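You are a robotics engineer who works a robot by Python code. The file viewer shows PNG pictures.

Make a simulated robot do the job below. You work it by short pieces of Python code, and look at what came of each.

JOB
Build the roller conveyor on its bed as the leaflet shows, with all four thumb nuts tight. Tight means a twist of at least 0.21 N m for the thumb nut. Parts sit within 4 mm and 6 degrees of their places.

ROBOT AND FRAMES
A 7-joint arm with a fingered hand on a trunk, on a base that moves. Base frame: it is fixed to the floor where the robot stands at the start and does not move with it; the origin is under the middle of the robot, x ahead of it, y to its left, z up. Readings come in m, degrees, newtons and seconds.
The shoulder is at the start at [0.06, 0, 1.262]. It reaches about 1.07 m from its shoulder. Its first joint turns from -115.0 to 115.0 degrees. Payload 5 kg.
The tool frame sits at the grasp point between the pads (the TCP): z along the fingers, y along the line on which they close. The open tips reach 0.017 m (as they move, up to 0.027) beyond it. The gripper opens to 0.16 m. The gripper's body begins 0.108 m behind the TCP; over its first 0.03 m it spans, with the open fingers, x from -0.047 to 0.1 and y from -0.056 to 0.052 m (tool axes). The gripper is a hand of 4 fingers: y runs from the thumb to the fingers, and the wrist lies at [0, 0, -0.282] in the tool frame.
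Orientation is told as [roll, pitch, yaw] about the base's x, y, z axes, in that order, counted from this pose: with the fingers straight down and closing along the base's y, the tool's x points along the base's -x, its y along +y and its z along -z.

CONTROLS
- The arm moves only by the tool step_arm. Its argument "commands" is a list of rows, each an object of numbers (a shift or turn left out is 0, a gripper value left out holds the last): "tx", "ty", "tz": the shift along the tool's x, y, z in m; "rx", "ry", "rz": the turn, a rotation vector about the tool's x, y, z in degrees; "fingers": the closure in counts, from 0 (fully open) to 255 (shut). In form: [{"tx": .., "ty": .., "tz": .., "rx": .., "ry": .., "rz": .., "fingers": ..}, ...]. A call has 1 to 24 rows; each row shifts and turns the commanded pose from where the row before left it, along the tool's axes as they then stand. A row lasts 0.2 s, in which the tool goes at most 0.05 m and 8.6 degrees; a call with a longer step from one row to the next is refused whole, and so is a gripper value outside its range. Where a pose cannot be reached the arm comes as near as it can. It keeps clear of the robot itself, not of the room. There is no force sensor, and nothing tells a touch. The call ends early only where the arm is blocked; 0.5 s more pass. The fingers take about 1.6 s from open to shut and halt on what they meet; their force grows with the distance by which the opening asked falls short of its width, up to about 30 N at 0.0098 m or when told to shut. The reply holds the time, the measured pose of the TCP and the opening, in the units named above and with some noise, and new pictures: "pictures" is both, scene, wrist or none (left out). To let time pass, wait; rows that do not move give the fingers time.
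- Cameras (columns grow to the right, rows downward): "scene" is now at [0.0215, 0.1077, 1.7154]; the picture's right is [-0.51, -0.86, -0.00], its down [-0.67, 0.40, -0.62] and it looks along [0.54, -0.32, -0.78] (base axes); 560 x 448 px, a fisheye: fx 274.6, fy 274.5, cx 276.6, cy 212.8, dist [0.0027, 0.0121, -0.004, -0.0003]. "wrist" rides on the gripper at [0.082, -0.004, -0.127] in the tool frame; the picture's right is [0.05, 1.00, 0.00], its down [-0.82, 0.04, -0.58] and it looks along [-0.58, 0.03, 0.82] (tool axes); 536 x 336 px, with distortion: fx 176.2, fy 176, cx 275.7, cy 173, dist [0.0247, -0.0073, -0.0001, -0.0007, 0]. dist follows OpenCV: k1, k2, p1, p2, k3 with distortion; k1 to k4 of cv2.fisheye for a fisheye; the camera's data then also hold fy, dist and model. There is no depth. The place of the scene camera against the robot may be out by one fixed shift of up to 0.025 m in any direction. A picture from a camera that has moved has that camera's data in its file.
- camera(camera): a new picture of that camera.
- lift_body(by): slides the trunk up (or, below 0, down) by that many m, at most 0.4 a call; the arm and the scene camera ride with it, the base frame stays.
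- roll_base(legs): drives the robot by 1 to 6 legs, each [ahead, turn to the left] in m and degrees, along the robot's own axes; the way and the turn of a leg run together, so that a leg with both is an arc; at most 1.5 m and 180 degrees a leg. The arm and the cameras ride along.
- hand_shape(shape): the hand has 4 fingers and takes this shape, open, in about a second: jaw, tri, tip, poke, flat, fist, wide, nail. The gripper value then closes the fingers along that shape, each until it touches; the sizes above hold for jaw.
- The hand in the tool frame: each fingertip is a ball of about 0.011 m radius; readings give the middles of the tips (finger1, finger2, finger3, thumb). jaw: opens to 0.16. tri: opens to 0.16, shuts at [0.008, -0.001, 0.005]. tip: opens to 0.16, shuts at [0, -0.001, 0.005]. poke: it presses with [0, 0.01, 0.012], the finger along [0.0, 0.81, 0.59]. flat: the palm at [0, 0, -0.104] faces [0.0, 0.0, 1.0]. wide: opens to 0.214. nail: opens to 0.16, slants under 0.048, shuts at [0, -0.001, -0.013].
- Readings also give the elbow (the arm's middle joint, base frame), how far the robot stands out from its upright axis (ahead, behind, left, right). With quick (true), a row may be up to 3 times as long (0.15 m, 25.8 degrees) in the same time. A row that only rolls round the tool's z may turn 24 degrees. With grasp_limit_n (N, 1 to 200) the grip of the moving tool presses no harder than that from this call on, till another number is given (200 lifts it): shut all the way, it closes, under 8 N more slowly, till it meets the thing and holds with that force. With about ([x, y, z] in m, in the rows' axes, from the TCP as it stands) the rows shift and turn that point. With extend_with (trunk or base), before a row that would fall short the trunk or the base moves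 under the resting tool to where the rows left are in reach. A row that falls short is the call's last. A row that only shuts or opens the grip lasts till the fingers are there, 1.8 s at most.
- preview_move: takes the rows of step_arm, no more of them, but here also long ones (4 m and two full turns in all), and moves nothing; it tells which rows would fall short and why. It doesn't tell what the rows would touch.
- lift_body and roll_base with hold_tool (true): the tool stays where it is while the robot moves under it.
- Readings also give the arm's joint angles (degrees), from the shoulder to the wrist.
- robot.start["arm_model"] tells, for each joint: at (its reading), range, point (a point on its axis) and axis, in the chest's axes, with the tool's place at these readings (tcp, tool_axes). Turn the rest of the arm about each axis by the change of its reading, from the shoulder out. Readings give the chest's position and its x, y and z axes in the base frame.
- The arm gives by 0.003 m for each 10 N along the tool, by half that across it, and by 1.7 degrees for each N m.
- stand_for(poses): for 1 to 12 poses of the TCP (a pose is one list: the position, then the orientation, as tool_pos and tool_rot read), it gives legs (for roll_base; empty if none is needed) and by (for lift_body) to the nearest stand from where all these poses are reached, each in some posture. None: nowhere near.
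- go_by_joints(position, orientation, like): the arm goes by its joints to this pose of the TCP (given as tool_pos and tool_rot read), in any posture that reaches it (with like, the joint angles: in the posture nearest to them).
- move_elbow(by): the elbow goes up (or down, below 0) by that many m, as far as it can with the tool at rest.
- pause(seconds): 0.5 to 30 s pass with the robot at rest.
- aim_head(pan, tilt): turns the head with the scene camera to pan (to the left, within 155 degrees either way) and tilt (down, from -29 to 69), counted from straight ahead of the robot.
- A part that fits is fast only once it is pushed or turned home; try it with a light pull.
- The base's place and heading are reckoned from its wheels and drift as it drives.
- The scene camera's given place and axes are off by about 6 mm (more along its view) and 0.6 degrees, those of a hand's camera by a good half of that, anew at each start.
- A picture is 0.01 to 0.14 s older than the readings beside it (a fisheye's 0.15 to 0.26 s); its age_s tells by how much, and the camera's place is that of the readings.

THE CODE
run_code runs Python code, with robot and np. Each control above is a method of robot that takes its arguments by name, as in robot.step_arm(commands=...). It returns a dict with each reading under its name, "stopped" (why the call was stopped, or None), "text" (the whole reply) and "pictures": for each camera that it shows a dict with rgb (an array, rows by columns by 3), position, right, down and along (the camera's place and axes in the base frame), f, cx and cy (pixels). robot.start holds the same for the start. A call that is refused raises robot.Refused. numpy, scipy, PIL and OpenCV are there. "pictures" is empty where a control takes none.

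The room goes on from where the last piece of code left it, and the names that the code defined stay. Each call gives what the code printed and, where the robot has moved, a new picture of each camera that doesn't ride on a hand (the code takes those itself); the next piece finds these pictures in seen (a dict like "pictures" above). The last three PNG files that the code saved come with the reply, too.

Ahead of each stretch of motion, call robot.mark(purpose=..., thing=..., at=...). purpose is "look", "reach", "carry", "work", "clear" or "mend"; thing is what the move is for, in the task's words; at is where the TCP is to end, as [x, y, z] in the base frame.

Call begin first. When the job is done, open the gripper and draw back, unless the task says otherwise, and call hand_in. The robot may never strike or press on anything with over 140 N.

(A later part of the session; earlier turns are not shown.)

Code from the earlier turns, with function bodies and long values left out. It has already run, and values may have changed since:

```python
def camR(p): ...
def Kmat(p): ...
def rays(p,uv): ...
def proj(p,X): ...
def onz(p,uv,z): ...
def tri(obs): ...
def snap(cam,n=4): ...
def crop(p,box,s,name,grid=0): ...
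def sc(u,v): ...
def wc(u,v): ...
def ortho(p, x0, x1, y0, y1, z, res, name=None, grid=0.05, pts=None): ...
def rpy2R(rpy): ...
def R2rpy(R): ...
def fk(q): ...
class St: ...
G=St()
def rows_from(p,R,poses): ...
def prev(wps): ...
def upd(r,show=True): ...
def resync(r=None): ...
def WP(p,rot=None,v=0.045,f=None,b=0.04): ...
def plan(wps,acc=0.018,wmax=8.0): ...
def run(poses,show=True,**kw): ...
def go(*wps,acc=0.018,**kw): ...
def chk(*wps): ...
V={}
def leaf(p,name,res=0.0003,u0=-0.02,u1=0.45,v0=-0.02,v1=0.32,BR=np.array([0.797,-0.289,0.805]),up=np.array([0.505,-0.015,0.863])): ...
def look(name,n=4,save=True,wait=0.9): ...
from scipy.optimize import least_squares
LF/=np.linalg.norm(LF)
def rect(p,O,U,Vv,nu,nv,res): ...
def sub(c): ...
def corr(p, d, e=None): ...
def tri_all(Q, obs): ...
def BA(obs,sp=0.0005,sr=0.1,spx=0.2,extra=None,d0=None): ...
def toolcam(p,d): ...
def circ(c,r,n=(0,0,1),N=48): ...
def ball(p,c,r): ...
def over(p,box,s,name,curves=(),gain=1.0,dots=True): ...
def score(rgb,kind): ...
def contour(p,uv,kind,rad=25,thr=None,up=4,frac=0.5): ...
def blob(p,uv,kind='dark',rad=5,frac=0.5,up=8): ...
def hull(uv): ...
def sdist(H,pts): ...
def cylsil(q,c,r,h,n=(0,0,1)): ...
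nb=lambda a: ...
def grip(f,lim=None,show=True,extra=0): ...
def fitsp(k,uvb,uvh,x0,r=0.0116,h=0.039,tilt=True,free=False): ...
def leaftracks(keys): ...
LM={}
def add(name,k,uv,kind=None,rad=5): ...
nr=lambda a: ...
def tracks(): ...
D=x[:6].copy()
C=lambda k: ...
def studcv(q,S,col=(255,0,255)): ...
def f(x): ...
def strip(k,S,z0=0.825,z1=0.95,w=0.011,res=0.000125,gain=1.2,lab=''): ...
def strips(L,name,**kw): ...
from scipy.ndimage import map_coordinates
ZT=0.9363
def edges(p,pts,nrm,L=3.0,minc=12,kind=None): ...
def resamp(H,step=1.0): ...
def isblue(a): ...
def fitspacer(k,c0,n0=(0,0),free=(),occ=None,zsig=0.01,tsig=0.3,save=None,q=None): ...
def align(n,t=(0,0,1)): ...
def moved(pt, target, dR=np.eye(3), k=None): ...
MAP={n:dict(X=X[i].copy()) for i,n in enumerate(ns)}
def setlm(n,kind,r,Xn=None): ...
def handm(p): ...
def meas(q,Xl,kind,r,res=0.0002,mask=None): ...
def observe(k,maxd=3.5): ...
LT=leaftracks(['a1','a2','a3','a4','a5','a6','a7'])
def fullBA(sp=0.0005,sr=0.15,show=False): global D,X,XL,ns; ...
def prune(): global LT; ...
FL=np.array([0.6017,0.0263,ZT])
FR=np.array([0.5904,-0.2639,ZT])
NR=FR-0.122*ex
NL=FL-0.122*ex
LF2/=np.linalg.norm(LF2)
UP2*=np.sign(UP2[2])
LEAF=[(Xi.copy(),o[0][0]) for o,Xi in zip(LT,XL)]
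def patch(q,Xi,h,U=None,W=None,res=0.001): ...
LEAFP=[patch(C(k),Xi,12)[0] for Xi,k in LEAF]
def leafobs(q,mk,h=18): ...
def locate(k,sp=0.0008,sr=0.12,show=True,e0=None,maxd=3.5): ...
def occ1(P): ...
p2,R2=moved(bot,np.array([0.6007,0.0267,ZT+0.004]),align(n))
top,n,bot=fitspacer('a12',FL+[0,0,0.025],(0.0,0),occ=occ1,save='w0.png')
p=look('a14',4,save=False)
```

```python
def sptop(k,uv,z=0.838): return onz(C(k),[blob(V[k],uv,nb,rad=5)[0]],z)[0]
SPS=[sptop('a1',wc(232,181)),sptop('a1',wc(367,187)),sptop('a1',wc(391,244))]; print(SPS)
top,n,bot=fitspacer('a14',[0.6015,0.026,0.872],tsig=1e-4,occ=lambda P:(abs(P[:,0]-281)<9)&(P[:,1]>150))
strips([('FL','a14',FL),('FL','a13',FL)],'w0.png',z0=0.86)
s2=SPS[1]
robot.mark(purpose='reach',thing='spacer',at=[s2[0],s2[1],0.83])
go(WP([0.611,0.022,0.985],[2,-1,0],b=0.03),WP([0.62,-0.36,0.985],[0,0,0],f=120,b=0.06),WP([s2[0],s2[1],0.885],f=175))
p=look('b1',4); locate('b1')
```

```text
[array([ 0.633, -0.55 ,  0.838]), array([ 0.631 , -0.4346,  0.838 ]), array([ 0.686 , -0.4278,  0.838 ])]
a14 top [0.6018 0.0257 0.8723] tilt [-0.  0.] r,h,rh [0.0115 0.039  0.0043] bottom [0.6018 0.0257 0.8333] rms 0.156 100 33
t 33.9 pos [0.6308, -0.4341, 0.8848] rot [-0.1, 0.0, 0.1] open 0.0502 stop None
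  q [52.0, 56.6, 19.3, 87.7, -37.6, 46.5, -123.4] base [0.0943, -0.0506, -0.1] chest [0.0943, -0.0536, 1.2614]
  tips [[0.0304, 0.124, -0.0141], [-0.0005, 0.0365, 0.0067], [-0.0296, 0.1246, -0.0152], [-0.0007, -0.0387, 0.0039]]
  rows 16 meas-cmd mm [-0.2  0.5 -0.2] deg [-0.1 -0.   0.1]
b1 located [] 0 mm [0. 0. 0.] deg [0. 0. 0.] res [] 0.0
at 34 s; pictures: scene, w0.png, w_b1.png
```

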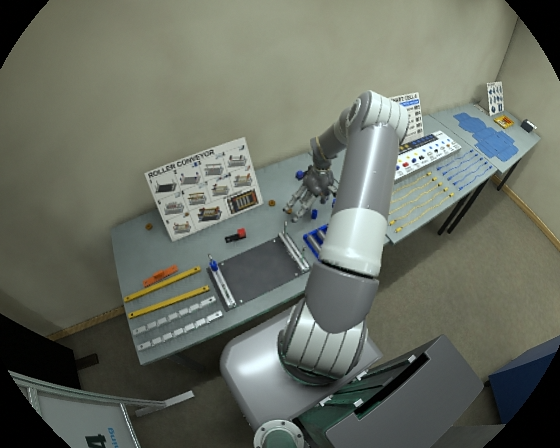

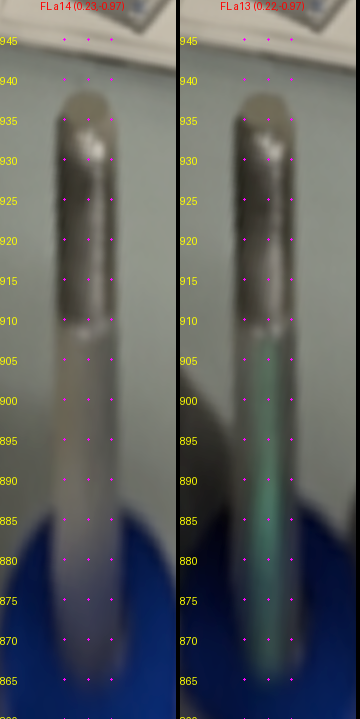

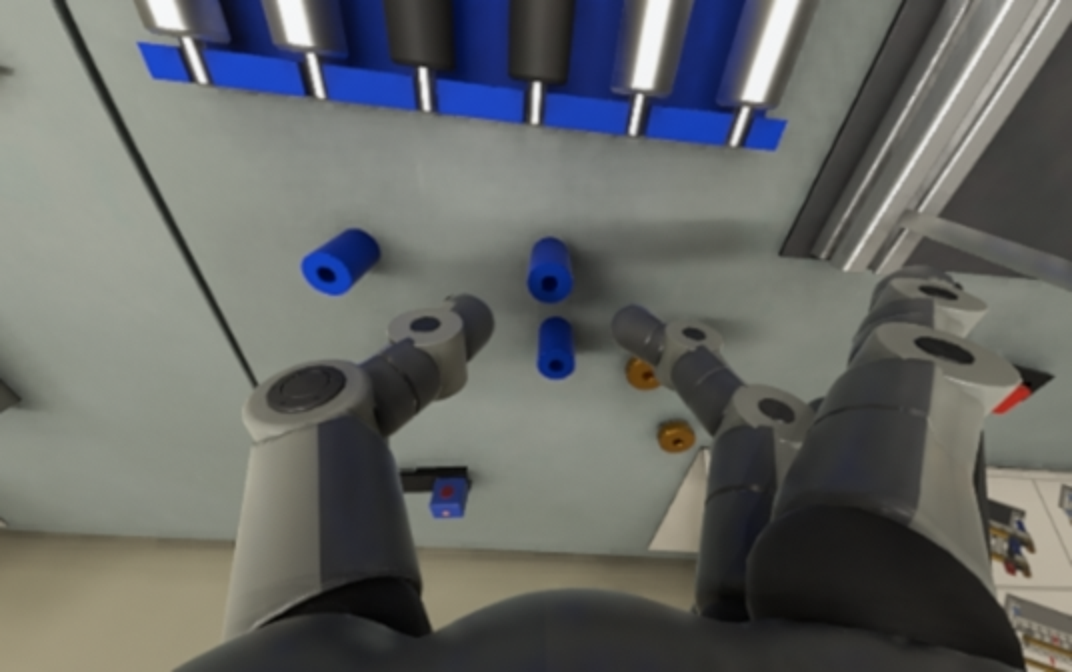

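```python
ZT=0.935
for S in(FL,FR,NL,NR): S[2]=ZT
for i in range(3): SPS[i]=fitspacer('b1',SPS[i],zsig=1e-5,tsig=1e-5)[0]
def tcp_est(k):
    q=C(k); t=toolcam(V[k],D); R=camR(q)@camR(t).T; return q['position']-R@t['position'],R
tp,tR=tcp_est('b1'); print('tcp est',tp,'cmd',G.p)
s2=SPS[1]
go(WP(G.p+(np.array([s2[0]+0.0005,s2[1]+0.001,0.830])-tp),v=0.025,f=185))
p=look('b2',2,save=False,wait=0.2)
top,n,bot=fitspacer('b2',s2,zsig=1e-5,tsig=1e-5); tp,tR=tcp_est('b2'); print('in tool',tR.T@(top-tp))
```

```text
b1 top [ 0.6324 -0.5491  0.838 ] tilt [0. 0.] r,h,rh [0.0115 0.039  0.0043] bottom [ 0.6324 -0.5491  0.799 ] rms 0.121 109 38
b1 top [ 0.6307 -0.4341  0.838 ] tilt [-0.  0.] r,h,rh [0.0115 0.039  0.0043] bottom [ 0.6307 -0.4341  0.799 ] rms 0.15 90 36
b1 top [ 0.6854 -0.4274  0.838 ] tilt [-0.  0.] r,h,rh [0.0115 0.039  0.0043] bottom [ 0.6854 -0.4274  0.799 ] rms 0.082 85 28
tcp est [ 0.6318 -0.4337  0.884 ] cmd [ 0.631  -0.4346  0.885 ]
t 35.1 pos [0.6311, -0.4325, 0.8311] rot [0.0, 0.0, 0.1] open 0.0446 stop None
  q [50.8, 62.4, 17.8, 85.3, -38.0, 42.3, -121.2] base [0.0943, -0.0506, -0.1] chest [0.0943, -0.0536, 1.2614]
  tips [[0.0302, 0.1259, -0.0151], [0.0006, 0.0316, 0.0066], [-0.0298, 0.1238, -0.014], [-0.0008, -0.0352, 0.0044]]
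  rows 4 meas-cmd mm [0.7 1.4 0.1] deg [0.  0.  0.1]
b2 top [ 0.6315 -0.433   0.838 ] tilt [0. 0.] r,h,rh [0.0115 0.039  0.0043] bottom [ 0.6315 -0.433   0.799 ] rms 0.144 112 44
in tool [ 0.0002 -0.0011 -0.0073]
at 35 s; pictures: scene
```

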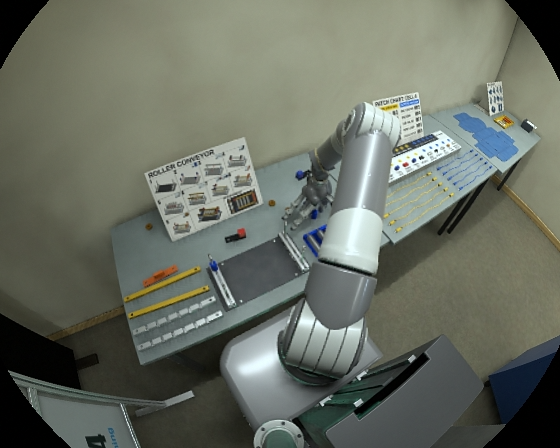

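```python
grip(255,8)
r=upd(robot.pause(seconds=0.8))
p=look('b3',4,save=False,wait=0.2)
top,n,bot=fitspacer('b3',s2,save='w0.png'); tp,tR=tcp_est('b3'); print('in tool',tR.T@(top-tp))
top,n,bot=fitspacer('b3',s2,zsig=1e-5,tsig=1e-5);print('in tool',tR.T@(top-tp))
```

```text
t 36.8 pos [0.631, -0.4325, 0.8314] rot [-0.1, 0.0, 0.1] open 0.0194 stop None
  q [50.8, 62.4, 17.8, 85.4, -38.0, 42.2, -121.1] base [0.0943, -0.0506, -0.1] chest [0.0943, -0.0536, 1.2614]
  tips [[0.0303, 0.1152, -0.0058], [-0.0005, 0.0198, 0.0056], [-0.03, 0.1153, -0.0069], [0.0003, -0.022, 0.0047]]
t 37.6 pos [0.6311, -0.4325, 0.8315] rot [-0.1, 0.0, 0.1] open 0.0194 stop None
  q [50.8, 62.4, 17.8, 85.4, -38.0, 42.2, -121.1] base [0.0943, -0.0506, -0.1] chest [0.0943, -0.0536, 1.2614]
  tips [[0.0296, 0.0992, 0.0028], [-0.0005, 0.0198, 0.0056], [-0.0298, 0.1005, 0.0026], [0.0003, -0.022, 0.0047]]
b3 top [ 0.6327 -0.4309  0.8373] tilt [0.0155 0.0234] r,h,rh [0.0115 0.039  0.0043] bottom [ 0.6321 -0.4318  0.7983] rms 0.19 100 42
in tool [-0.001   0.001  -0.0062]
b3 top [ 0.632  -0.4312  0.838 ] tilt [0. 0.] r,h,rh [0.0115 0.039  0.0043] bottom [ 0.632  -0.4312  0.799 ] rms 0.274 104 44
in tool [-0.0003  0.0007 -0.0069]
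at 38 s; pictures: scene, w0.png
```

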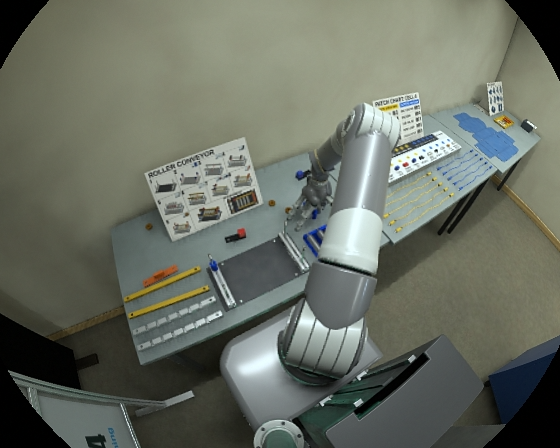

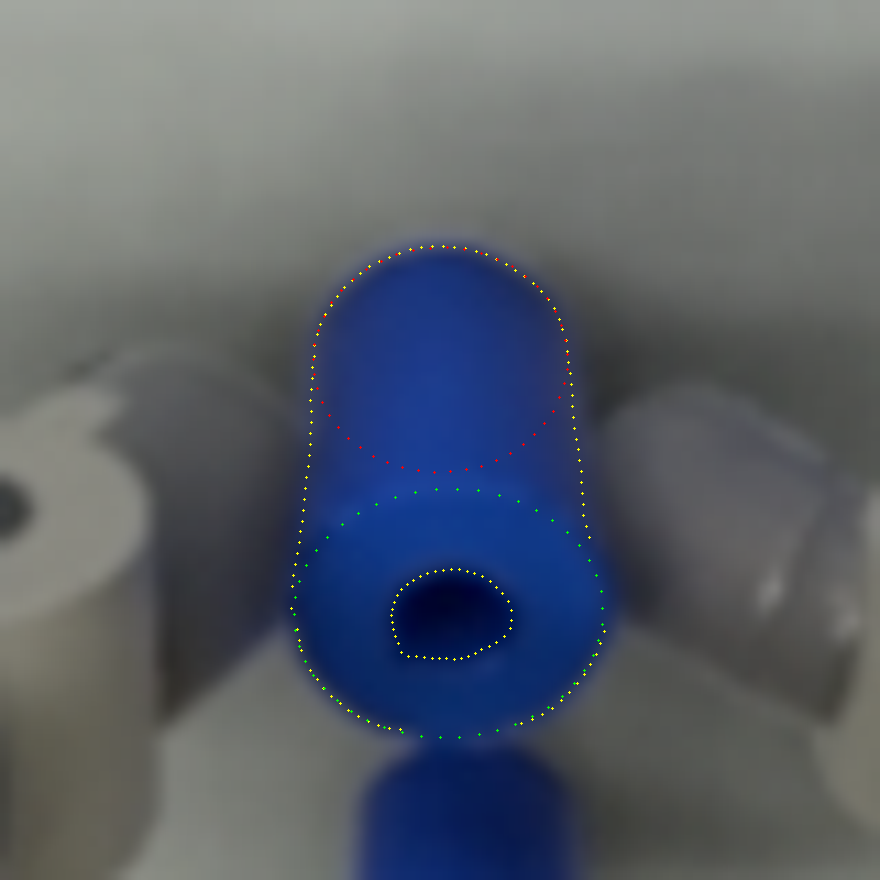

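```python
top,n,bot=fitspacer('b3',s2,zsig=0.001)
robot.mark(purpose='carry',thing='spacer',at=[FR[0],FR[1],0.866])
p2,R2=moved(bot,FR+[0,0,0.008],align(n))
go(WP([G.p[0],G.p[1],0.985],b=0.06),WP(p2+[0,0,0.022],R2,b=0.015),WP(p2,v=0.012))
p=look('b4',6,save=False,wait=0.3); locate('b4')
top,n,bot=fitspacer('b4',FR+[0,0,0.047],save='w0.png'); tp,tR=tcp_est('b4'); print('in tool',tR.T@(top-tp),'off',(bot-FR)*1e3)
strips([('FR','b4',FR),('FL','b4',FL),('FR','b1',FR)],'w1.png')
```

```text
b3 top [ 0.6324 -0.4308  0.8378] tilt [0.0117 0.0252] r,h,rh [0.0115 0.039  0.0043] bottom [ 0.6319 -0.4318  0.7988] rms 0.181 101 43
t 40.2 pos [0.5895, -0.2658, 0.9746] rot [1.4, -0.4, 0.1] open 0.0194 stop None
  q [48.2, 35.2, 25.4, 115.0, -33.4, 40.6, -108.3] base [0.0943, -0.0506, -0.1] chest [0.0943, -0.0535, 1.2617]
  tips [[0.0291, 0.098, 0.0048], [-0.0005, 0.0198, 0.0056], [-0.0301, 0.0987, 0.0026], [0.0003, -0.022, 0.0047]]
  rows 11 meas-cmd mm [ 1.   1.1 -0.5] deg [-0.05  0.27  0.11]
b4 located ['sFR', 'y1R', 'nA', 'nC'] 20 mm [ 0.51 -0.66  1.21] deg [ 0.01 -0.01 -0.1 ] res [0.05 0.06 2.32 0.08] 0.1
b4 top [ 0.5899 -0.2643  0.9813] tilt [0.0065 0.009 ] r,h,rh [0.0115 0.039  0.0043] bottom [ 0.5897 -0.2647  0.9423] rms 0.218 121 43
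in tool [-0.0009  0.0013 -0.0061] off [-0.7452 -0.7877  7.2606]
at 40 s; pictures: scene, w0.png, w1.png
```

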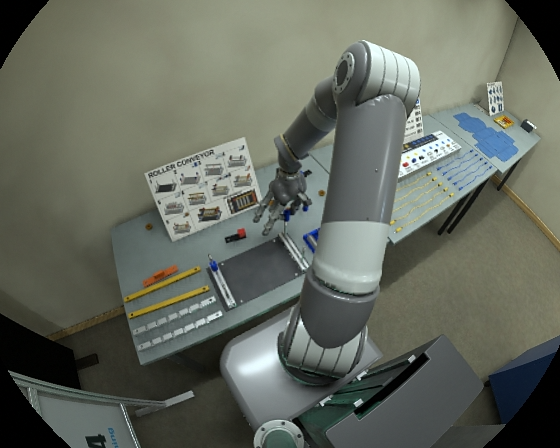

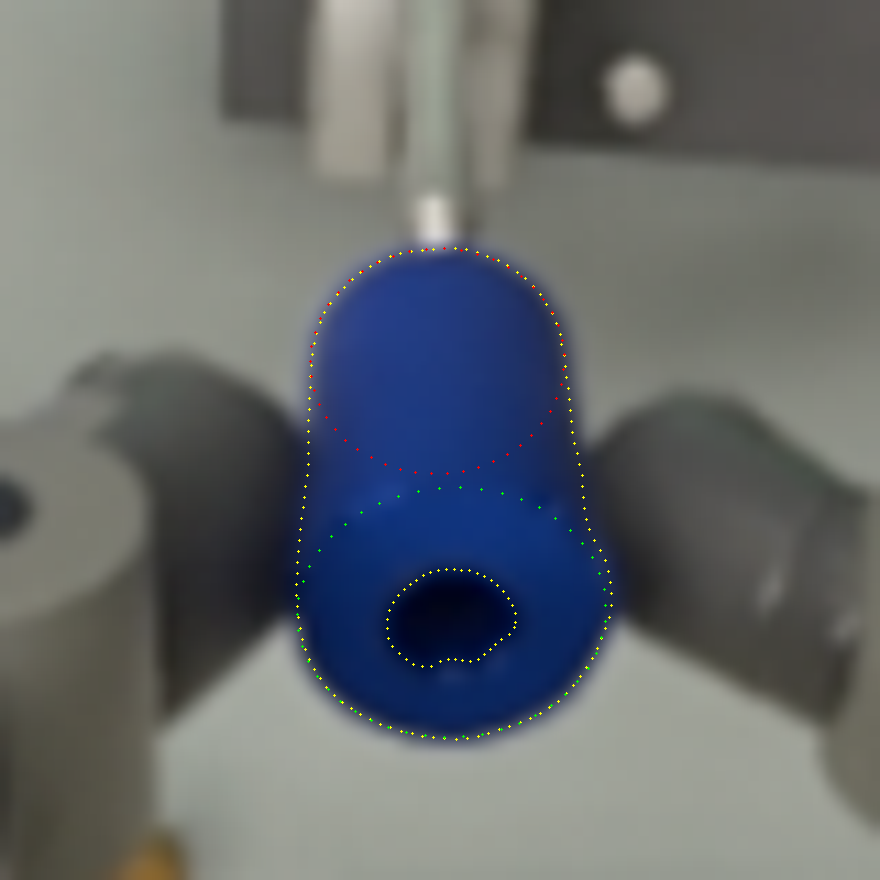

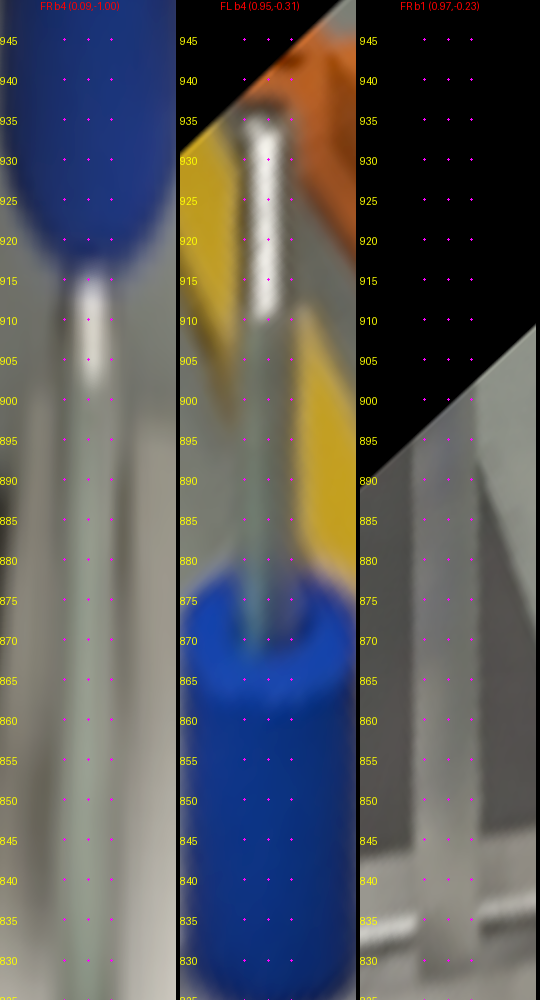

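```python
def insert_spacer(S,corrxy,name,bot):
    go(WP(G.p+[corrxy[0],corrxy[1],-0.004],v=0.005,b=0),WP(G.p+[corrxy[0],corrxy[1],S[2]-0.010-bot[2]],v=0.005),show=False)
    p=look(name,3,save=False,wait=0.2); locate(name)
    top,n,b=fitspacer(name,S+[0,0,0.029],save='w0.png'); tp,tR=tcp_est(name); print('in tool',tR.T@(top-tp),'off',(b-S)*1e3)
    ok=b[2]<S[2]-0.006 and np.linalg.norm((b-S)[:2])<0.0025 and np.linalg.norm(n[:2])<0.08
    if ok:
        go(WP(G.p+[*(S-top)[:2]*0.7,0.8345-b[2]],v=0.022))
    return ok
print(insert_spacer(FR,(0.0006,0.0004),'b5',bot))
p=look('b6',3,save=False,wait=0.2); over(p,(200,90,360,260),5,'w1.png',gain=1.3)
```

```text
b5 located ['sFR', 'y1R', 'nA', 'nC'] 19 mm [-0.49 -0.81  0.26] deg [0.1  0.04 0.02] res [0.1  0.05 0.35 0.11] 0.11
b5 top [ 0.5899 -0.2644  0.9646] tilt [-0.0217 -0.0008] r,h,rh [0.0115 0.039  0.0043] bottom [ 0.5907 -0.2644  0.9256] rms 0.204 119 44
in tool [-0.0005  0.0012 -0.0063] off [ 0.3418 -0.4883 -9.4235]
t 42.8 pos [0.5893, -0.266, 0.8674] rot [1.4, -0.4, -0.1] open 0.0195 stop None
  q [42.0, 48.1, 17.9, 112.5, -37.0, 27.9, -99.2] base [0.0943, -0.0506, -0.1] chest [0.0943, -0.0535, 1.2617]
  tips [[0.0291, 0.098, 0.0048], [-0.0005, 0.0198, 0.0056], [-0.0301, 0.0987, 0.0026], [0.0003, -0.022, 0.0047]]
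  rows 6 meas-cmd mm [-0.2  0.1  0.6] deg [-0.05  0.27 -0.09]
True
at 43 s; pictures: scene, w0.png, w1.png
```

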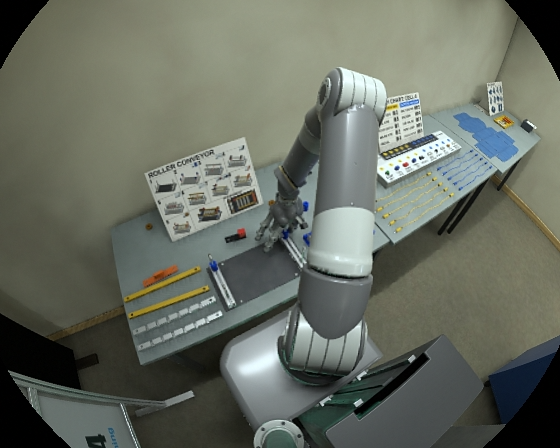

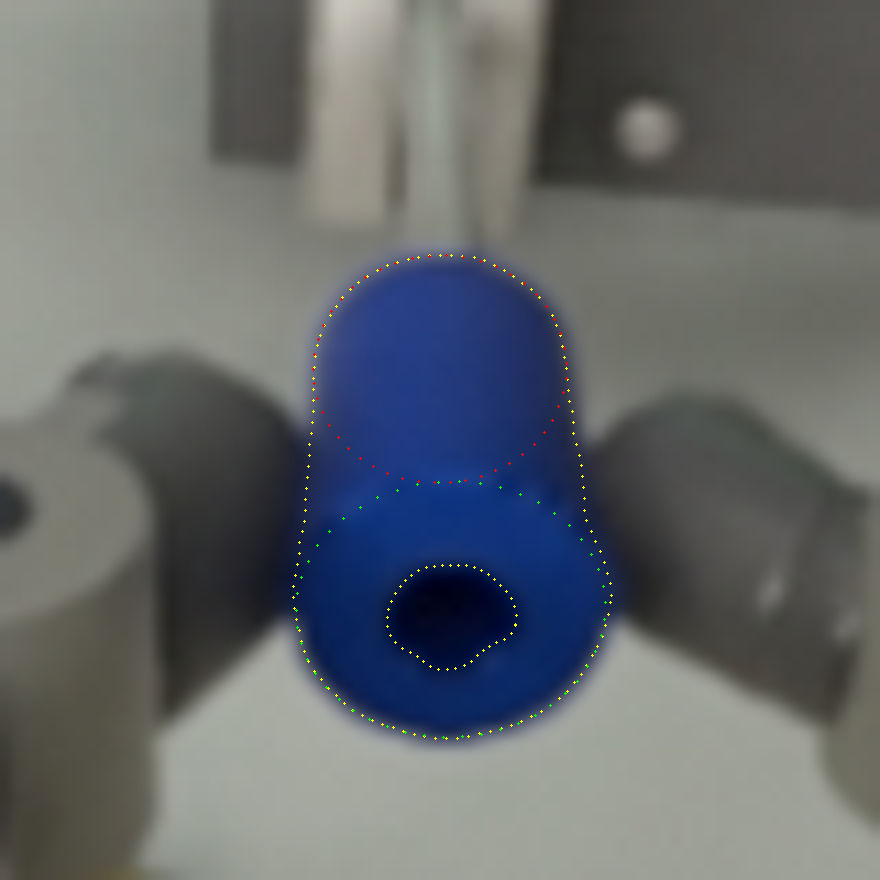

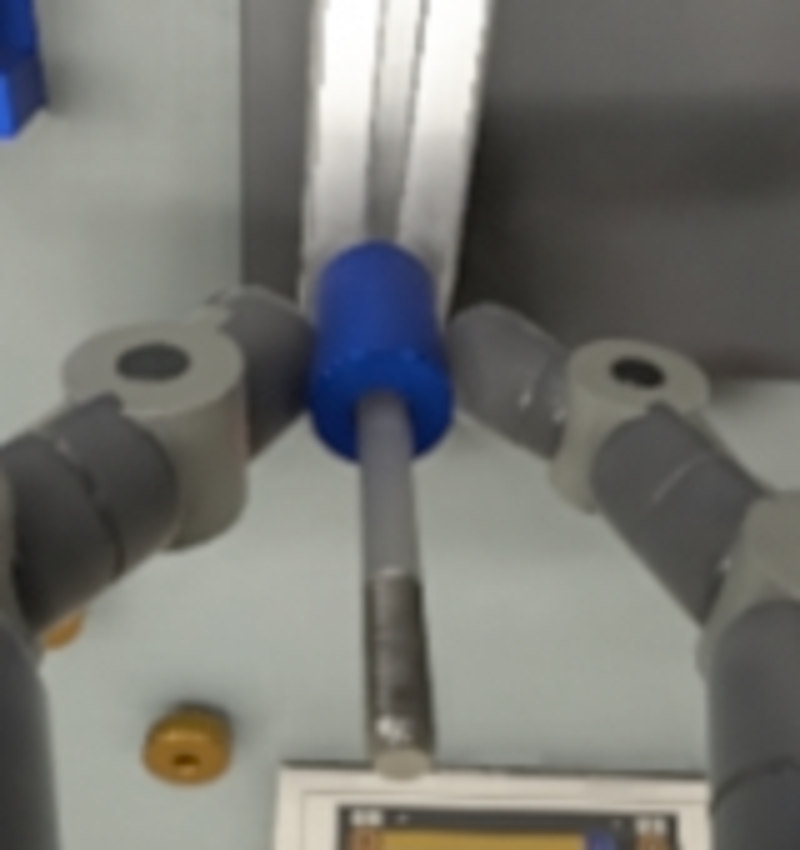

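```python
robot.mark(purpose='clear',thing='spacer',at=[0.66,-0.275,0.91])
grip(183,show=False)
s3=SPS[2]
robot.mark(purpose='reach',thing='spacer',at=[s3[0],s3[1],0.83])
go(WP([0.665,-0.268,0.905],b=0.03),WP([s3[0],s3[1]+0.0005,0.895],[0,0,0],b=0.035),WP([s3[0],s3[1]+0.0005,0.830],v=0.025))
p=look('c2',2,save=False,wait=0.2)
top,n,bot=fitspacer('c2',s3,zsig=1e-5,tsig=1e-5); tp,tR=tcp_est('c2'); it=tR.T@(top-tp); print('in tool',it)
if abs(it[0])<0.0015 and abs(it[1])<0.003:
    grip(255,8,show=False); r=upd(robot.pause(seconds=0.6))
    p=look('c3',4,save=False,wait=0.2)
    top,n,bot=fitspacer('c3',s3,zsig=0.001,save='w0.png'); tp,tR=tcp_est('c3'); print('in tool',tR.T@(top-tp))
```

```text
t 46.8 pos [0.6839, -0.4272, 0.8307] rot [-0.1, -0.1, 0.1] open 0.0451 stop None
  q [46.9, 67.0, 19.0, 75.1, -39.5, 49.2, -122.0] base [0.0943, -0.0506, -0.1] chest [0.0943, -0.0537, 1.2617]
  tips [[0.0308, 0.1223, -0.0124], [-0.0003, 0.0337, 0.0073], [-0.0297, 0.1217, -0.0114], [-0.0006, -0.0346, 0.0033]]
  rows 10 meas-cmd mm [-1.5 -0.3  0.7] deg [-0.1 -0.1  0.1]
c2 top [ 0.6853 -0.4261  0.838 ] tilt [0. 0.] r,h,rh [0.0115 0.039  0.0043] bottom [ 0.6853 -0.4261  0.799 ] rms 0.123 121 44
in tool [-0.0006  0.0004 -0.0076]
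t 49.3 pos [0.6841, -0.427, 0.8309] rot [-0.1, -0.1, 0.1] open 0.0197 stop None
  q [46.9, 66.9, 19.0, 75.1, -39.5, 49.1, -122.0] base [0.0943, -0.0506, -0.1] chest [0.0943, -0.0536, 1.2617]
  tips [[0.0306, 0.0998, 0.0033], [-0.0004, 0.0175, 0.006], [-0.03, 0.096, 0.0038], [0.0, -0.023, 0.0047]]
c3 top [ 0.6854 -0.426   0.8382] tilt [0.0069 0.0331] r,h,rh [0.0115 0.039  0.0043] bottom [ 0.6852 -0.4273  0.7993] rms 0.161 118 44
in tool [-0.0006  0.0003 -0.0076]
at 49 s; pictures: scene, w0.png
```

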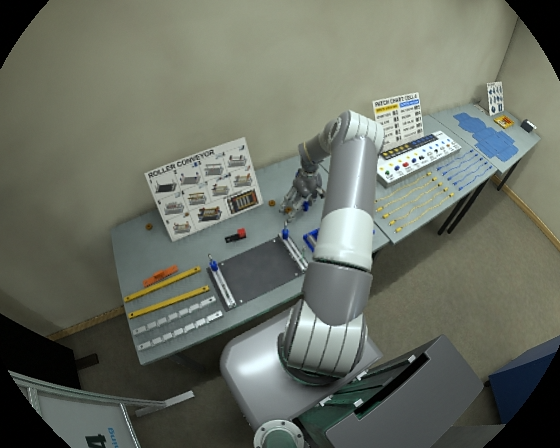

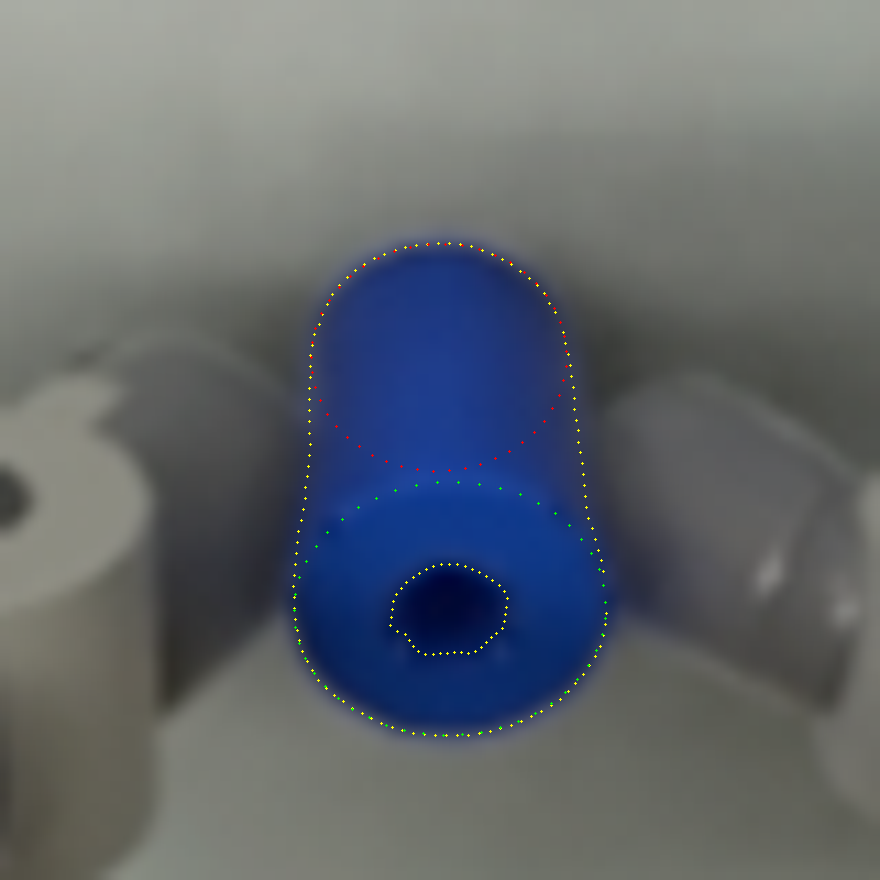

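```python
robot.mark(purpose='carry',thing='spacer',at=[NL[0],NL[1],0.866])
p2,R2=moved(bot,NL+[0,0,0.008],align(n))
go(WP([G.p[0],G.p[1],1.0],b=0.09),WP(p2+[0,0,0.024],R2,b=0.02),WP(p2,v=0.012))
p=look('c4',6,save=True,wait=0.3); locate('c4')
top,n,bot=fitspacer('c4',NL+[0,0,0.047]); tp,tR=tcp_est('c4'); print('in tool',tR.T@(top-tp),'off',(bot-NL)*1e3)
strips([('NL','c4',NL),('NR','c4',NR),('FR','c4',FR),('NL','w1',NL),('NR','w1',NR),('NR','w0',NR)],'w1.png')
```

```text
t 53.5 pos [0.4775, 0.0341, 0.9739] rot [1.8, -0.4, 0.0] open 0.0193 stop None
  q [11.9, 21.7, 26.9, 141.4, -29.8, 23.0, -59.9] base [0.0943, -0.0506, -0.1] chest [0.0942, -0.0534, 1.2617]
  tips [[0.0298, 0.0947, 0.0037], [-0.0004, 0.0175, 0.006], [-0.0302, 0.0942, 0.005], [0.0, -0.023, 0.0047]]
  rows 18 meas-cmd mm [-2.3  3.5  0.2] deg [-0.1  -0.01  0.01]
c4 located ['sFR', 'sNR', 'nA', 'nB', 'sNL', 'y2R'] 18 mm [ 1.63  1.47 -1.54] deg [-0.11 -0.1  -0.13] res [0.71 0.74 0.13 0.15 0.81 0.64] 0.14
c4 top [0.4837 0.0356 0.9757] tilt [0.0328 0.0095] r,h,rh [0.0115 0.039  0.0043] bottom [0.4824 0.0352 0.9367] rms 0.195 96 39
in tool [-0.0037  0.0004 -0.0043] off [2.6003 4.0618 1.74  ]
at 54 s; pictures: scene, w_c4.png, w1.png
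```

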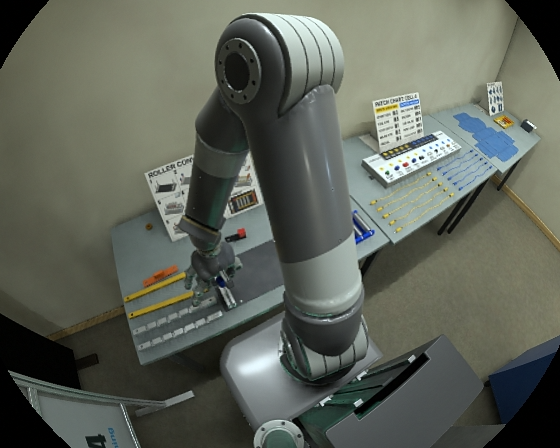

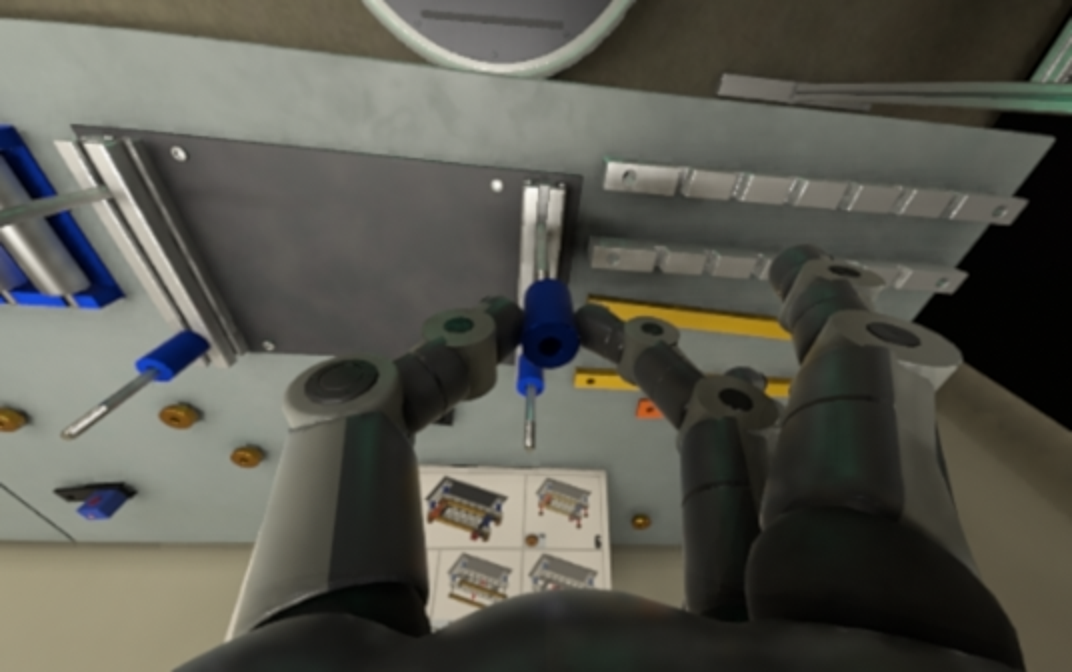

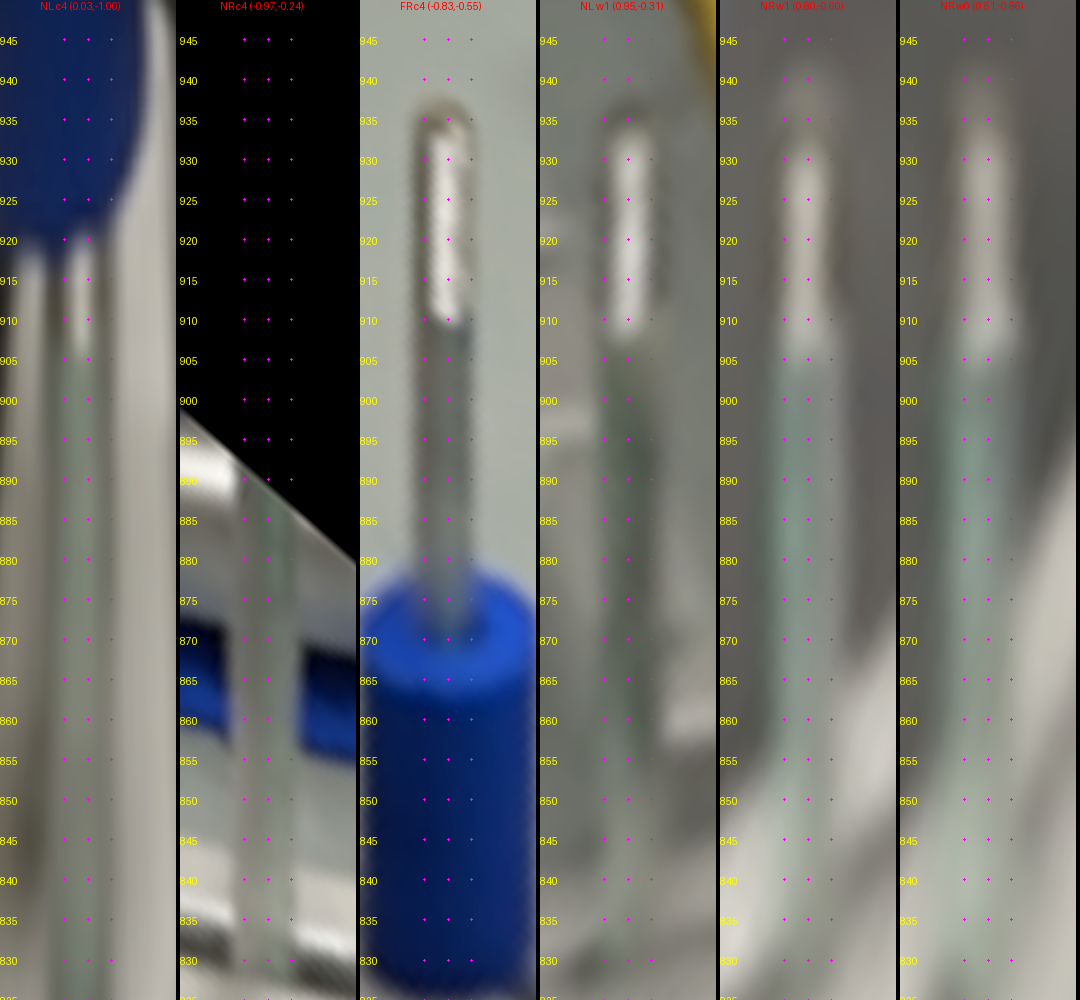

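```python
p=look('c4b',6,save=False,wait=0.5); print(p['position']-V['c4']['position'], np.abs(p['rgb'].astype(float)-V['c4']['rgb']).mean())
V['c4']=p; V.pop('c4b')
locate('c4')
q=C('c4')
setlm('r1R','dark',0.005,onz(q,[wc(630,176)],0.82)[0]); setlm('r1L','dark',0.005,onz(q,[wc(1003,211)],0.82)[0])
def leaf_add(keys):
    for k in keys:
        q=C(k); lo=leafobs(q,handm(V[k]))
        for Xi,uv in lo:
            j=int(np.argmin([np.linalg.norm(Xi-a) for a,_ in LEAF]))
            if k not in dict(LT[j]) and np.linalg.norm(proj(q,Xi)[0]-uv)<0.8: LT[j].append((k,uv))
leaf_add(['a11','a14','b4','c4'])
for n in LM:
    for k in ('a8','a9','a10','a12','a13','b5'): LM[n].pop(k,None)
LM['nA'].pop('b4',None); LM['y2R'].pop('a14',None)
for k in('w0','w1','c4'): print(k,observe(k))
old={n:MAP[n]['X'].copy() for n in('sFR','sFL')}
fullBA(sp=0.0008,sr=0.1,show=True)
print({n:(MAP[n]['X']-old[n])*1e3 for n in old})
```

```text
[0. 0. 0.] 3.3148394930111347
c4 located ['sFR', 'sNR', 'nA', 'nB', 'sNL', 'y2R'] 18 mm [ 1.63  1.47 -1.53] deg [-0.11 -0.1  -0.13] res [0.73 0.73 0.12 0.16 0.81 0.64] 0.14
w0 ['sFR', 'sNR', 'nA', 'nB', 'nC']
w1 ['sNR', 'nA', 'nB', 'nC', 'r1R']
c4 ['sFR', 'sNR', 'nA', 'nB', 'sNL', 'y2R', 'r1L']
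mount mm [ 0.8052 -1.8868  1.0476] +- [3.5619 1.505  1.6483] deg [-0.1786  0.1313  0.0699] +- [0.1394 0.08   0.1067] rms px 0.06856620168831745 med 0.03436378848579125
   a1 [-0.13  0.14  0.08] [-0.    0.01  0.08]
   a11 [ 0.02 -0.37  0.62] [ 0.06 -0.06 -0.02]
   a14 [-0.37 -0.95 -0.6 ] [-0.06  0.05  0.02]
   a2 [-0.02 -0.17 -0.45] [ 0.05 -0.05 -0.12]
   a3 [0.46 0.14 0.38] [ 0.   -0.01  0.02]
   a4 [-0.29  0.58 -1.03] [ 0.06  0.04 -0.02]
   a5 [-0.7  -0.55  0.96] [-0.    0.    0.01]
   a6 [ 0.27 -0.14 -0.39] [-0.12 -0.02  0.05]
   a7 [0.6  1.51 0.12] [ 0.05  0.01 -0.  ]
   b4 [ 0.26 -0.3   0.59] [ 0.01 -0.03 -0.08]
   c4 [0.32 0.1  0.  ] [-0.   -0.04  0.07]
   w0 [-0.07  0.01 -0.2 ] [-0.01  0.02  0.04]
   w1 [-0.34  0.   -0.1 ] [ 0.01  0.07 -0.04]
sFR [ 0.6119 -0.2286  0.8054] {'w0': [0.04, -0.01], 'a1': [-0.03, 0.05], 'a6': [0.01, 0.09], 'a7': [-0.07, 0.03], 'a11': [0.0, -0.01], 'a14': [0.01, -0.04], 'b4': [0.04, 0.02], 'c4': [-0.05, -0.15]}
sFL [ 0.6212 -0.0088  0.8042] {'a1': [-0.11, 0.08], 'a6': [0.03, -0.1], 'a7': [0.14, -0.07], 'a11': [0.04, 0.05], 'a14': [-0.12, 0.05]}
sNR [ 0.4457 -0.222   0.8047] {'w0': [-0.08, -0.02], 'w1': [0.08, 0.02], 'c4': [0.01, 0.0]}
y1R [0.5571 0.0949 0.8126] {'a1': [0.01, -0.14], 'a6': [0.01, 0.0], 'a7': [0.05, 0.03], 'a11': [-0.07, 0.03], 'a14': [0.0, -0.02], 'b4': [0.07, 0.06]}
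eR [0.6953 0.1697 0.8046] {'a4': [-0.01, 0.03], 'a5': [0.0, -0.02]}
nA [ 0.7806 -0.3183  0.8102] {'w0': [0.01, -0.0], 'w1': [-0.06, 0.01], 'a1': [-0.11, -0.04], 'a6': [0.03, 0.09], 'a2': [0.07, -0.22], 'a7': [0.04, 0.14], 'a11': [-0.1, 0.07], 'c4': [0.05, 0.11]}
nB [ 0.7092 -0.3581  0.8101] {'w0': [0.05, 0.01], 'w1': [0.01, -0.03], 'a1': [-0.08, -0.2], 'a6': [-0.06, 0.03], 'a7': [0.0, 0.1], 'a11': [0.13, 0.12], 'c4': [0.08, 0.14]}
nC [ 0.7174 -0.5422  0.8093] {'w0': [0.03, 0.04], 'w1': [-0.03, -0.02], 'a1': [0.02, -0.0], 'b4': [-0.01, -0.0]}
nD [0.9445 0.2072 0.81  ] {'a4': [0.04, -0.01], 'a5': [-0.04, 0.01]}
sp0 [0.7665 0.1361 0.8391] {'a3': [-0.02, 0.04], 'a4': [0.0, -0.02]}
y2R [0.6455 0.0916 0.8126] {'a1': [0.0, 0.0], 'c4': [-0.0, -0.0]}
eL [0.69   0.2924 0.8039] {'a1': [-0.0, -0.02], 'a4': [0.01, 0.01], 'a5': [0.07, -0.01], 'a11': [-0.09, -0.02]}
y1L [0.5863 0.384  0.8124] {'a6': [-0.05, 0.01], 'a7': [0.0, 0.02], 'a11': [0.05, -0.04]}
y2L [0.6572 0.3814 0.8128] {'a6': [-0.07, -0.03], 'a7': [0.01, 0.06], 'a11': [0.06, -0.03]}
r2R [0.5019 0.0915 0.8244] {'a6': [-0.04, -0.04], 'a7': [0.04, 0.04]}
{'sFR': array([-1.7885,  1.201 ,  0.676 ]), 'sFL': array([-1.5048,  1.3457,  0.6213])}
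at 54 s; pictures: none, as the robot has not moved
```

```python
def refreeze():
    global LEAF,LEAFP,LF2,UP2
    cL=XL.mean(0); nL=np.linalg.svd(XL-cL)[2][2]; LF2=LF-nL*(LF@nL);LF2/=np.linalg.norm(LF2); UP2=np.cross(nL,LF2); UP2*=np.sign(UP2[2])
    LEAF=[(Xi.copy(),o[0][0]) for o,Xi in zip(LT,XL)]; LEAFP=[patch(C(k),Xi,12)[0] for Xi,k in LEAF]
refreeze()
q=C('c4'); MAP['sNL']['X']=onz(q,[LM['sNL']['c4']],0.8045)[0]; MAP['r1L']['X']=onz(q,[LM['r1L']['c4']],0.8235)[0]; print(MAP['sNL']['X'])
def studoff(k,S,z0,z1,res=0.000125,w=0.008):
    q=C(k); d=S-q['position']; d[2]=0; d/=np.linalg.norm(d); lat=np.array([d[1],-d[0],0])
    n=int(2*w/res)+1; m=int((z1-z0)/0.0005)
    a,b=np.meshgrid(np.arange(n),np.arange(m)); P=np.array([S[0],S[1],z1])+(a.reshape(-1,1)*res-w)*lat+b.reshape(-1,1)*np.array([0,0,-0.0005])
    uv=proj(q,P).reshape(m,n,2); img=q['rgb'].astype(np.float32)
    im=np.stack([map_coordinates(img[...,c],[uv[...,1],uv[...,0]],order=3,mode='nearest') for c in range(3)],-1)
    g=np.linalg.norm(np.gradient(im,axis=1),axis=2); g=np.sqrt(g).mean(0)**2
    h=int(0.004/res); cs=np.arange(h+4,n-h-4); sc_=np.sqrt(g[cs-h]*g[cs+h]); c=cs[sc_.argmax()]
    return (c*res-w),lat,sc_.max()
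g0=np.array([-0.0016,0.0013,0.0006]); STUD=dict(FL=FL+g0,FR=FR+g0,NL=NL+g0,NR=NR+g0)
OB={'FL':[('a1',0.86,0.905),('a14',0.89,0.93),('b4',0.885,0.905),('c4',0.885,0.905)],'FR':[('a1',0.84,0.895),('a6',0.845,0.905),('a7',0.845,0.875),('c4',0.885,0.93),('b4',0.85,0.9)],'NL':[('c4',0.85,0.9),('w1',0.86,0.905)],'NR':[('c4',0.845,0.885),('w1',0.86,0.9),('w0',0.87,0.9)]}
rowsA=[]
for s_,l in OB.items():
    for k,z0,z1 in l:
        o,lat,qual=studoff(k,STUD[s_],z0,z1); print(s_,k,round(o*1e3,2),lat[:2],round(qual,2)); rowsA.append((s_,lat,o+lat@STUD[s_],0.0005 if k[0]=='w' else 0.0002))
SG=dict(FL=(1,1),FR=(1,-1),NL=(-1,1),NR=(-1,-1))
def bed(x):
    e1=np.array([np.cos(x[2]),np.sin(x[2]),0]);e2=np.array([-e1[1],e1[0],0]); return {s:np.array([x[0],x[1],0.9356])+a*x[3]/2*e1+b*x[4]/2*e2 for s,(a,b) in SG.items()}
s=least_squares(lambda x:[(lat@bed(x)[n]-v)/w for n,lat,v,w in rowsA],[0.533,-0.115,-0.04,0.122,0.29],loss='soft_l1',x_scale=0.001); print(s.x,np.round(s.fun,1)); BED=s.x; STUD=bed(BED); print(STUD)
FL,FR,NL,NR=[STUD[k] for k in('FL','FR','NL','NR')]
top,n,bot=fitspacer('c4',NL+[0,0.003,0.043],save='w0.png',occ=lambda P:P[:,1]>176); tp,tR=tcp_est('c4'); print('in tool',tR.T@(top-tp),'off',(bot-NL)*1e3)
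top3,n3,bot3=fitspacer('c3',s3,zsig=0.001); tp3,tR3=tcp_est('c3'); print('in tool at pick',tR3.T@(top3-tp3),tR3.T@(bot3-tp3),'now',tR.T@(bot-tp))
```

```text
[ 0.4549 -0.0016  0.8045]
FL a1 0.25 [ 0.9446 -0.3282] 1.89
FL a14 0.0 [ 0.2294 -0.9733] 7.96
FL b4 0.13 [ 0.9527 -0.3041] 2.63
FL c4 0.0 [-0.002 -1.   ] 2.93
FR a1 1.75 [ 0.0885 -0.9961] 3.15
FR a6 0.25 [-0.9743 -0.2251] 6.48
FR a7 0.25 [-0.9877 -0.1562] 5.63
FR c4 0.5 [-0.8315 -0.5555] 6.4
FR b4 2.12 [ 0.0994 -0.995 ] 3.16
NL c4 1.25 [ 0.0533 -0.9986] 3.05
NL w1 0.13 [ 0.9513 -0.3083] 2.68
NR c4 0.38 [-0.9695 -0.2451] 2.94
NR w1 0.13 [ 0.8031 -0.5958] 2.87
NR w0 -0.5 [ 0.515  -0.8572] 2.34
[ 0.5336 -0.1161 -0.0385  0.1222  0.292 ] [-0.4  0.7  0.2  0.6 -0.1 -0.2 -0.8  1.5 -1.9 -4.9 -0.1  0.4  2.   4.3]
{'FL': array([0.6002, 0.0275, 0.9356]), 'FR': array([ 0.589 , -0.2643,  0.9356]), 'NL': array([0.4782, 0.0322, 0.9356]), 'NR': array([ 0.4669, -0.2596,  0.9356])}
c4 top [0.4809 0.0357 0.9777] tilt [0.0275 0.0112] r,h,rh [0.0115 0.039  0.0043] bottom [0.4799 0.0353 0.9387] rms 0.198 80 38
in tool [-0.0024  0.0013 -0.0047] off [1.6988 3.0777 3.1066]
c3 top [ 0.6844 -0.4255  0.8391] tilt [0.0108 0.0316] r,h,rh [0.0115 0.039  0.0043] bottom [ 0.684  -0.4267  0.8001] rms 0.162 117 43
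in tool at pick [ 0.0004  0.0009 -0.0084] [ 0.0008 -0.0003  0.0306] now [-0.001  -0.0003  0.0342]
at 54 s; pictures: w0.png
```

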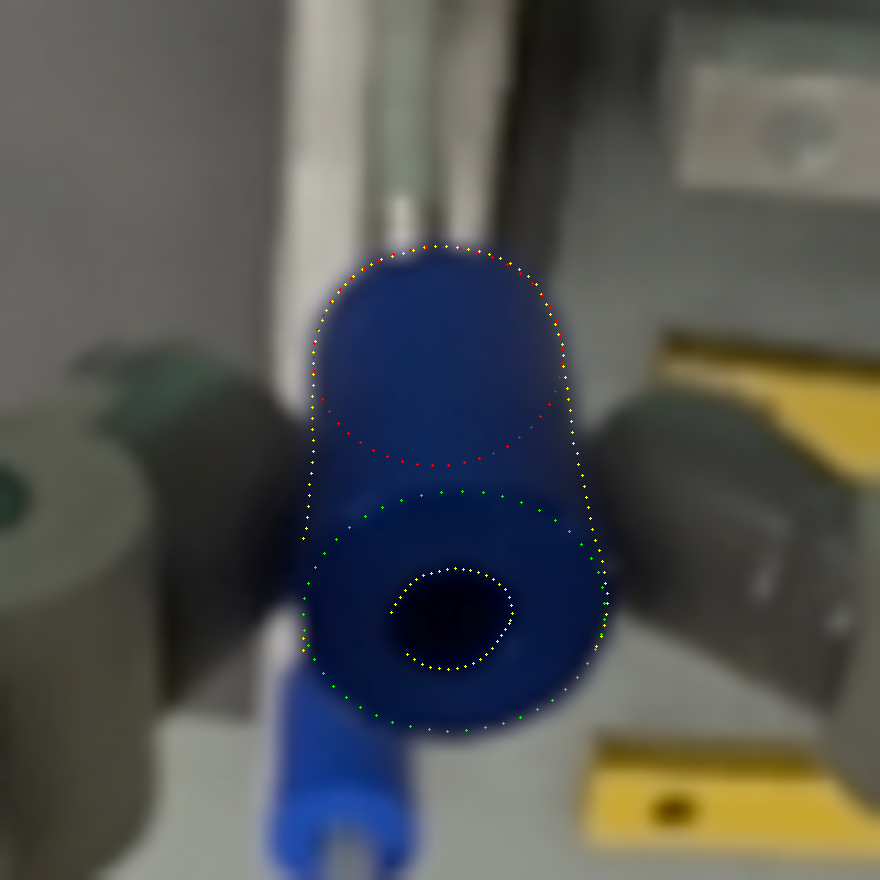

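```python
BT=tR3.T@(bot3-tp3)
go(WP(G.p+[0.0001,-0.0033,-0.002],v=0.005))
p=look('c5',4,save=False,wait=0.3); locate('c5'); tp,tR=tcp_est('c5'); bot=tp+tR@BT; print('off',(bot-NL)*1e3)
fitspacer('c5',bot+[0,0,0.039],zsig=0.0003,save='w0.png',occ=lambda P:P[:,1]>176)
```

```text
t 54.1 pos [0.4796, 0.0295, 0.9716] rot [1.8, -0.4, 0.0] open 0.0193 stop None
  q [12.3, 22.0, 26.5, 141.4, -30.0, 22.6, -60.2] base [0.0943, -0.0506, -0.1] chest [0.0943, -0.0537, 1.2617]
  tips [[0.0298, 0.0947, 0.0037], [-0.0004, 0.0175, 0.006], [-0.0302, 0.0942, 0.005], [0.0, -0.023, 0.0047]]
  rows 1 meas-cmd mm [-0.3  2.2 -0.1] deg [-0.1  -0.01  0.01]
c5 located ['sFR', 'sNR', 'nA', 'nB', 'sNL', 'y2R', 'r2R', 'r1L'] 18 mm [-0.98  0.18  0.92] deg [-0.13  0.04  0.  ] res [0.17 0.13 0.07 0.19 0.08 0.07 1.06 0.04] 0.08
off [ 0.6885 -0.9912  5.1014]
c5 top [0.4797 0.0313 0.9792] tilt [0.0083 0.0027] r,h,rh [0.0115 0.039  0.0043] bottom [0.4794 0.0312 0.9402] rms 0.2 81 43
at 54 s; pictures: scene, w0.png
```

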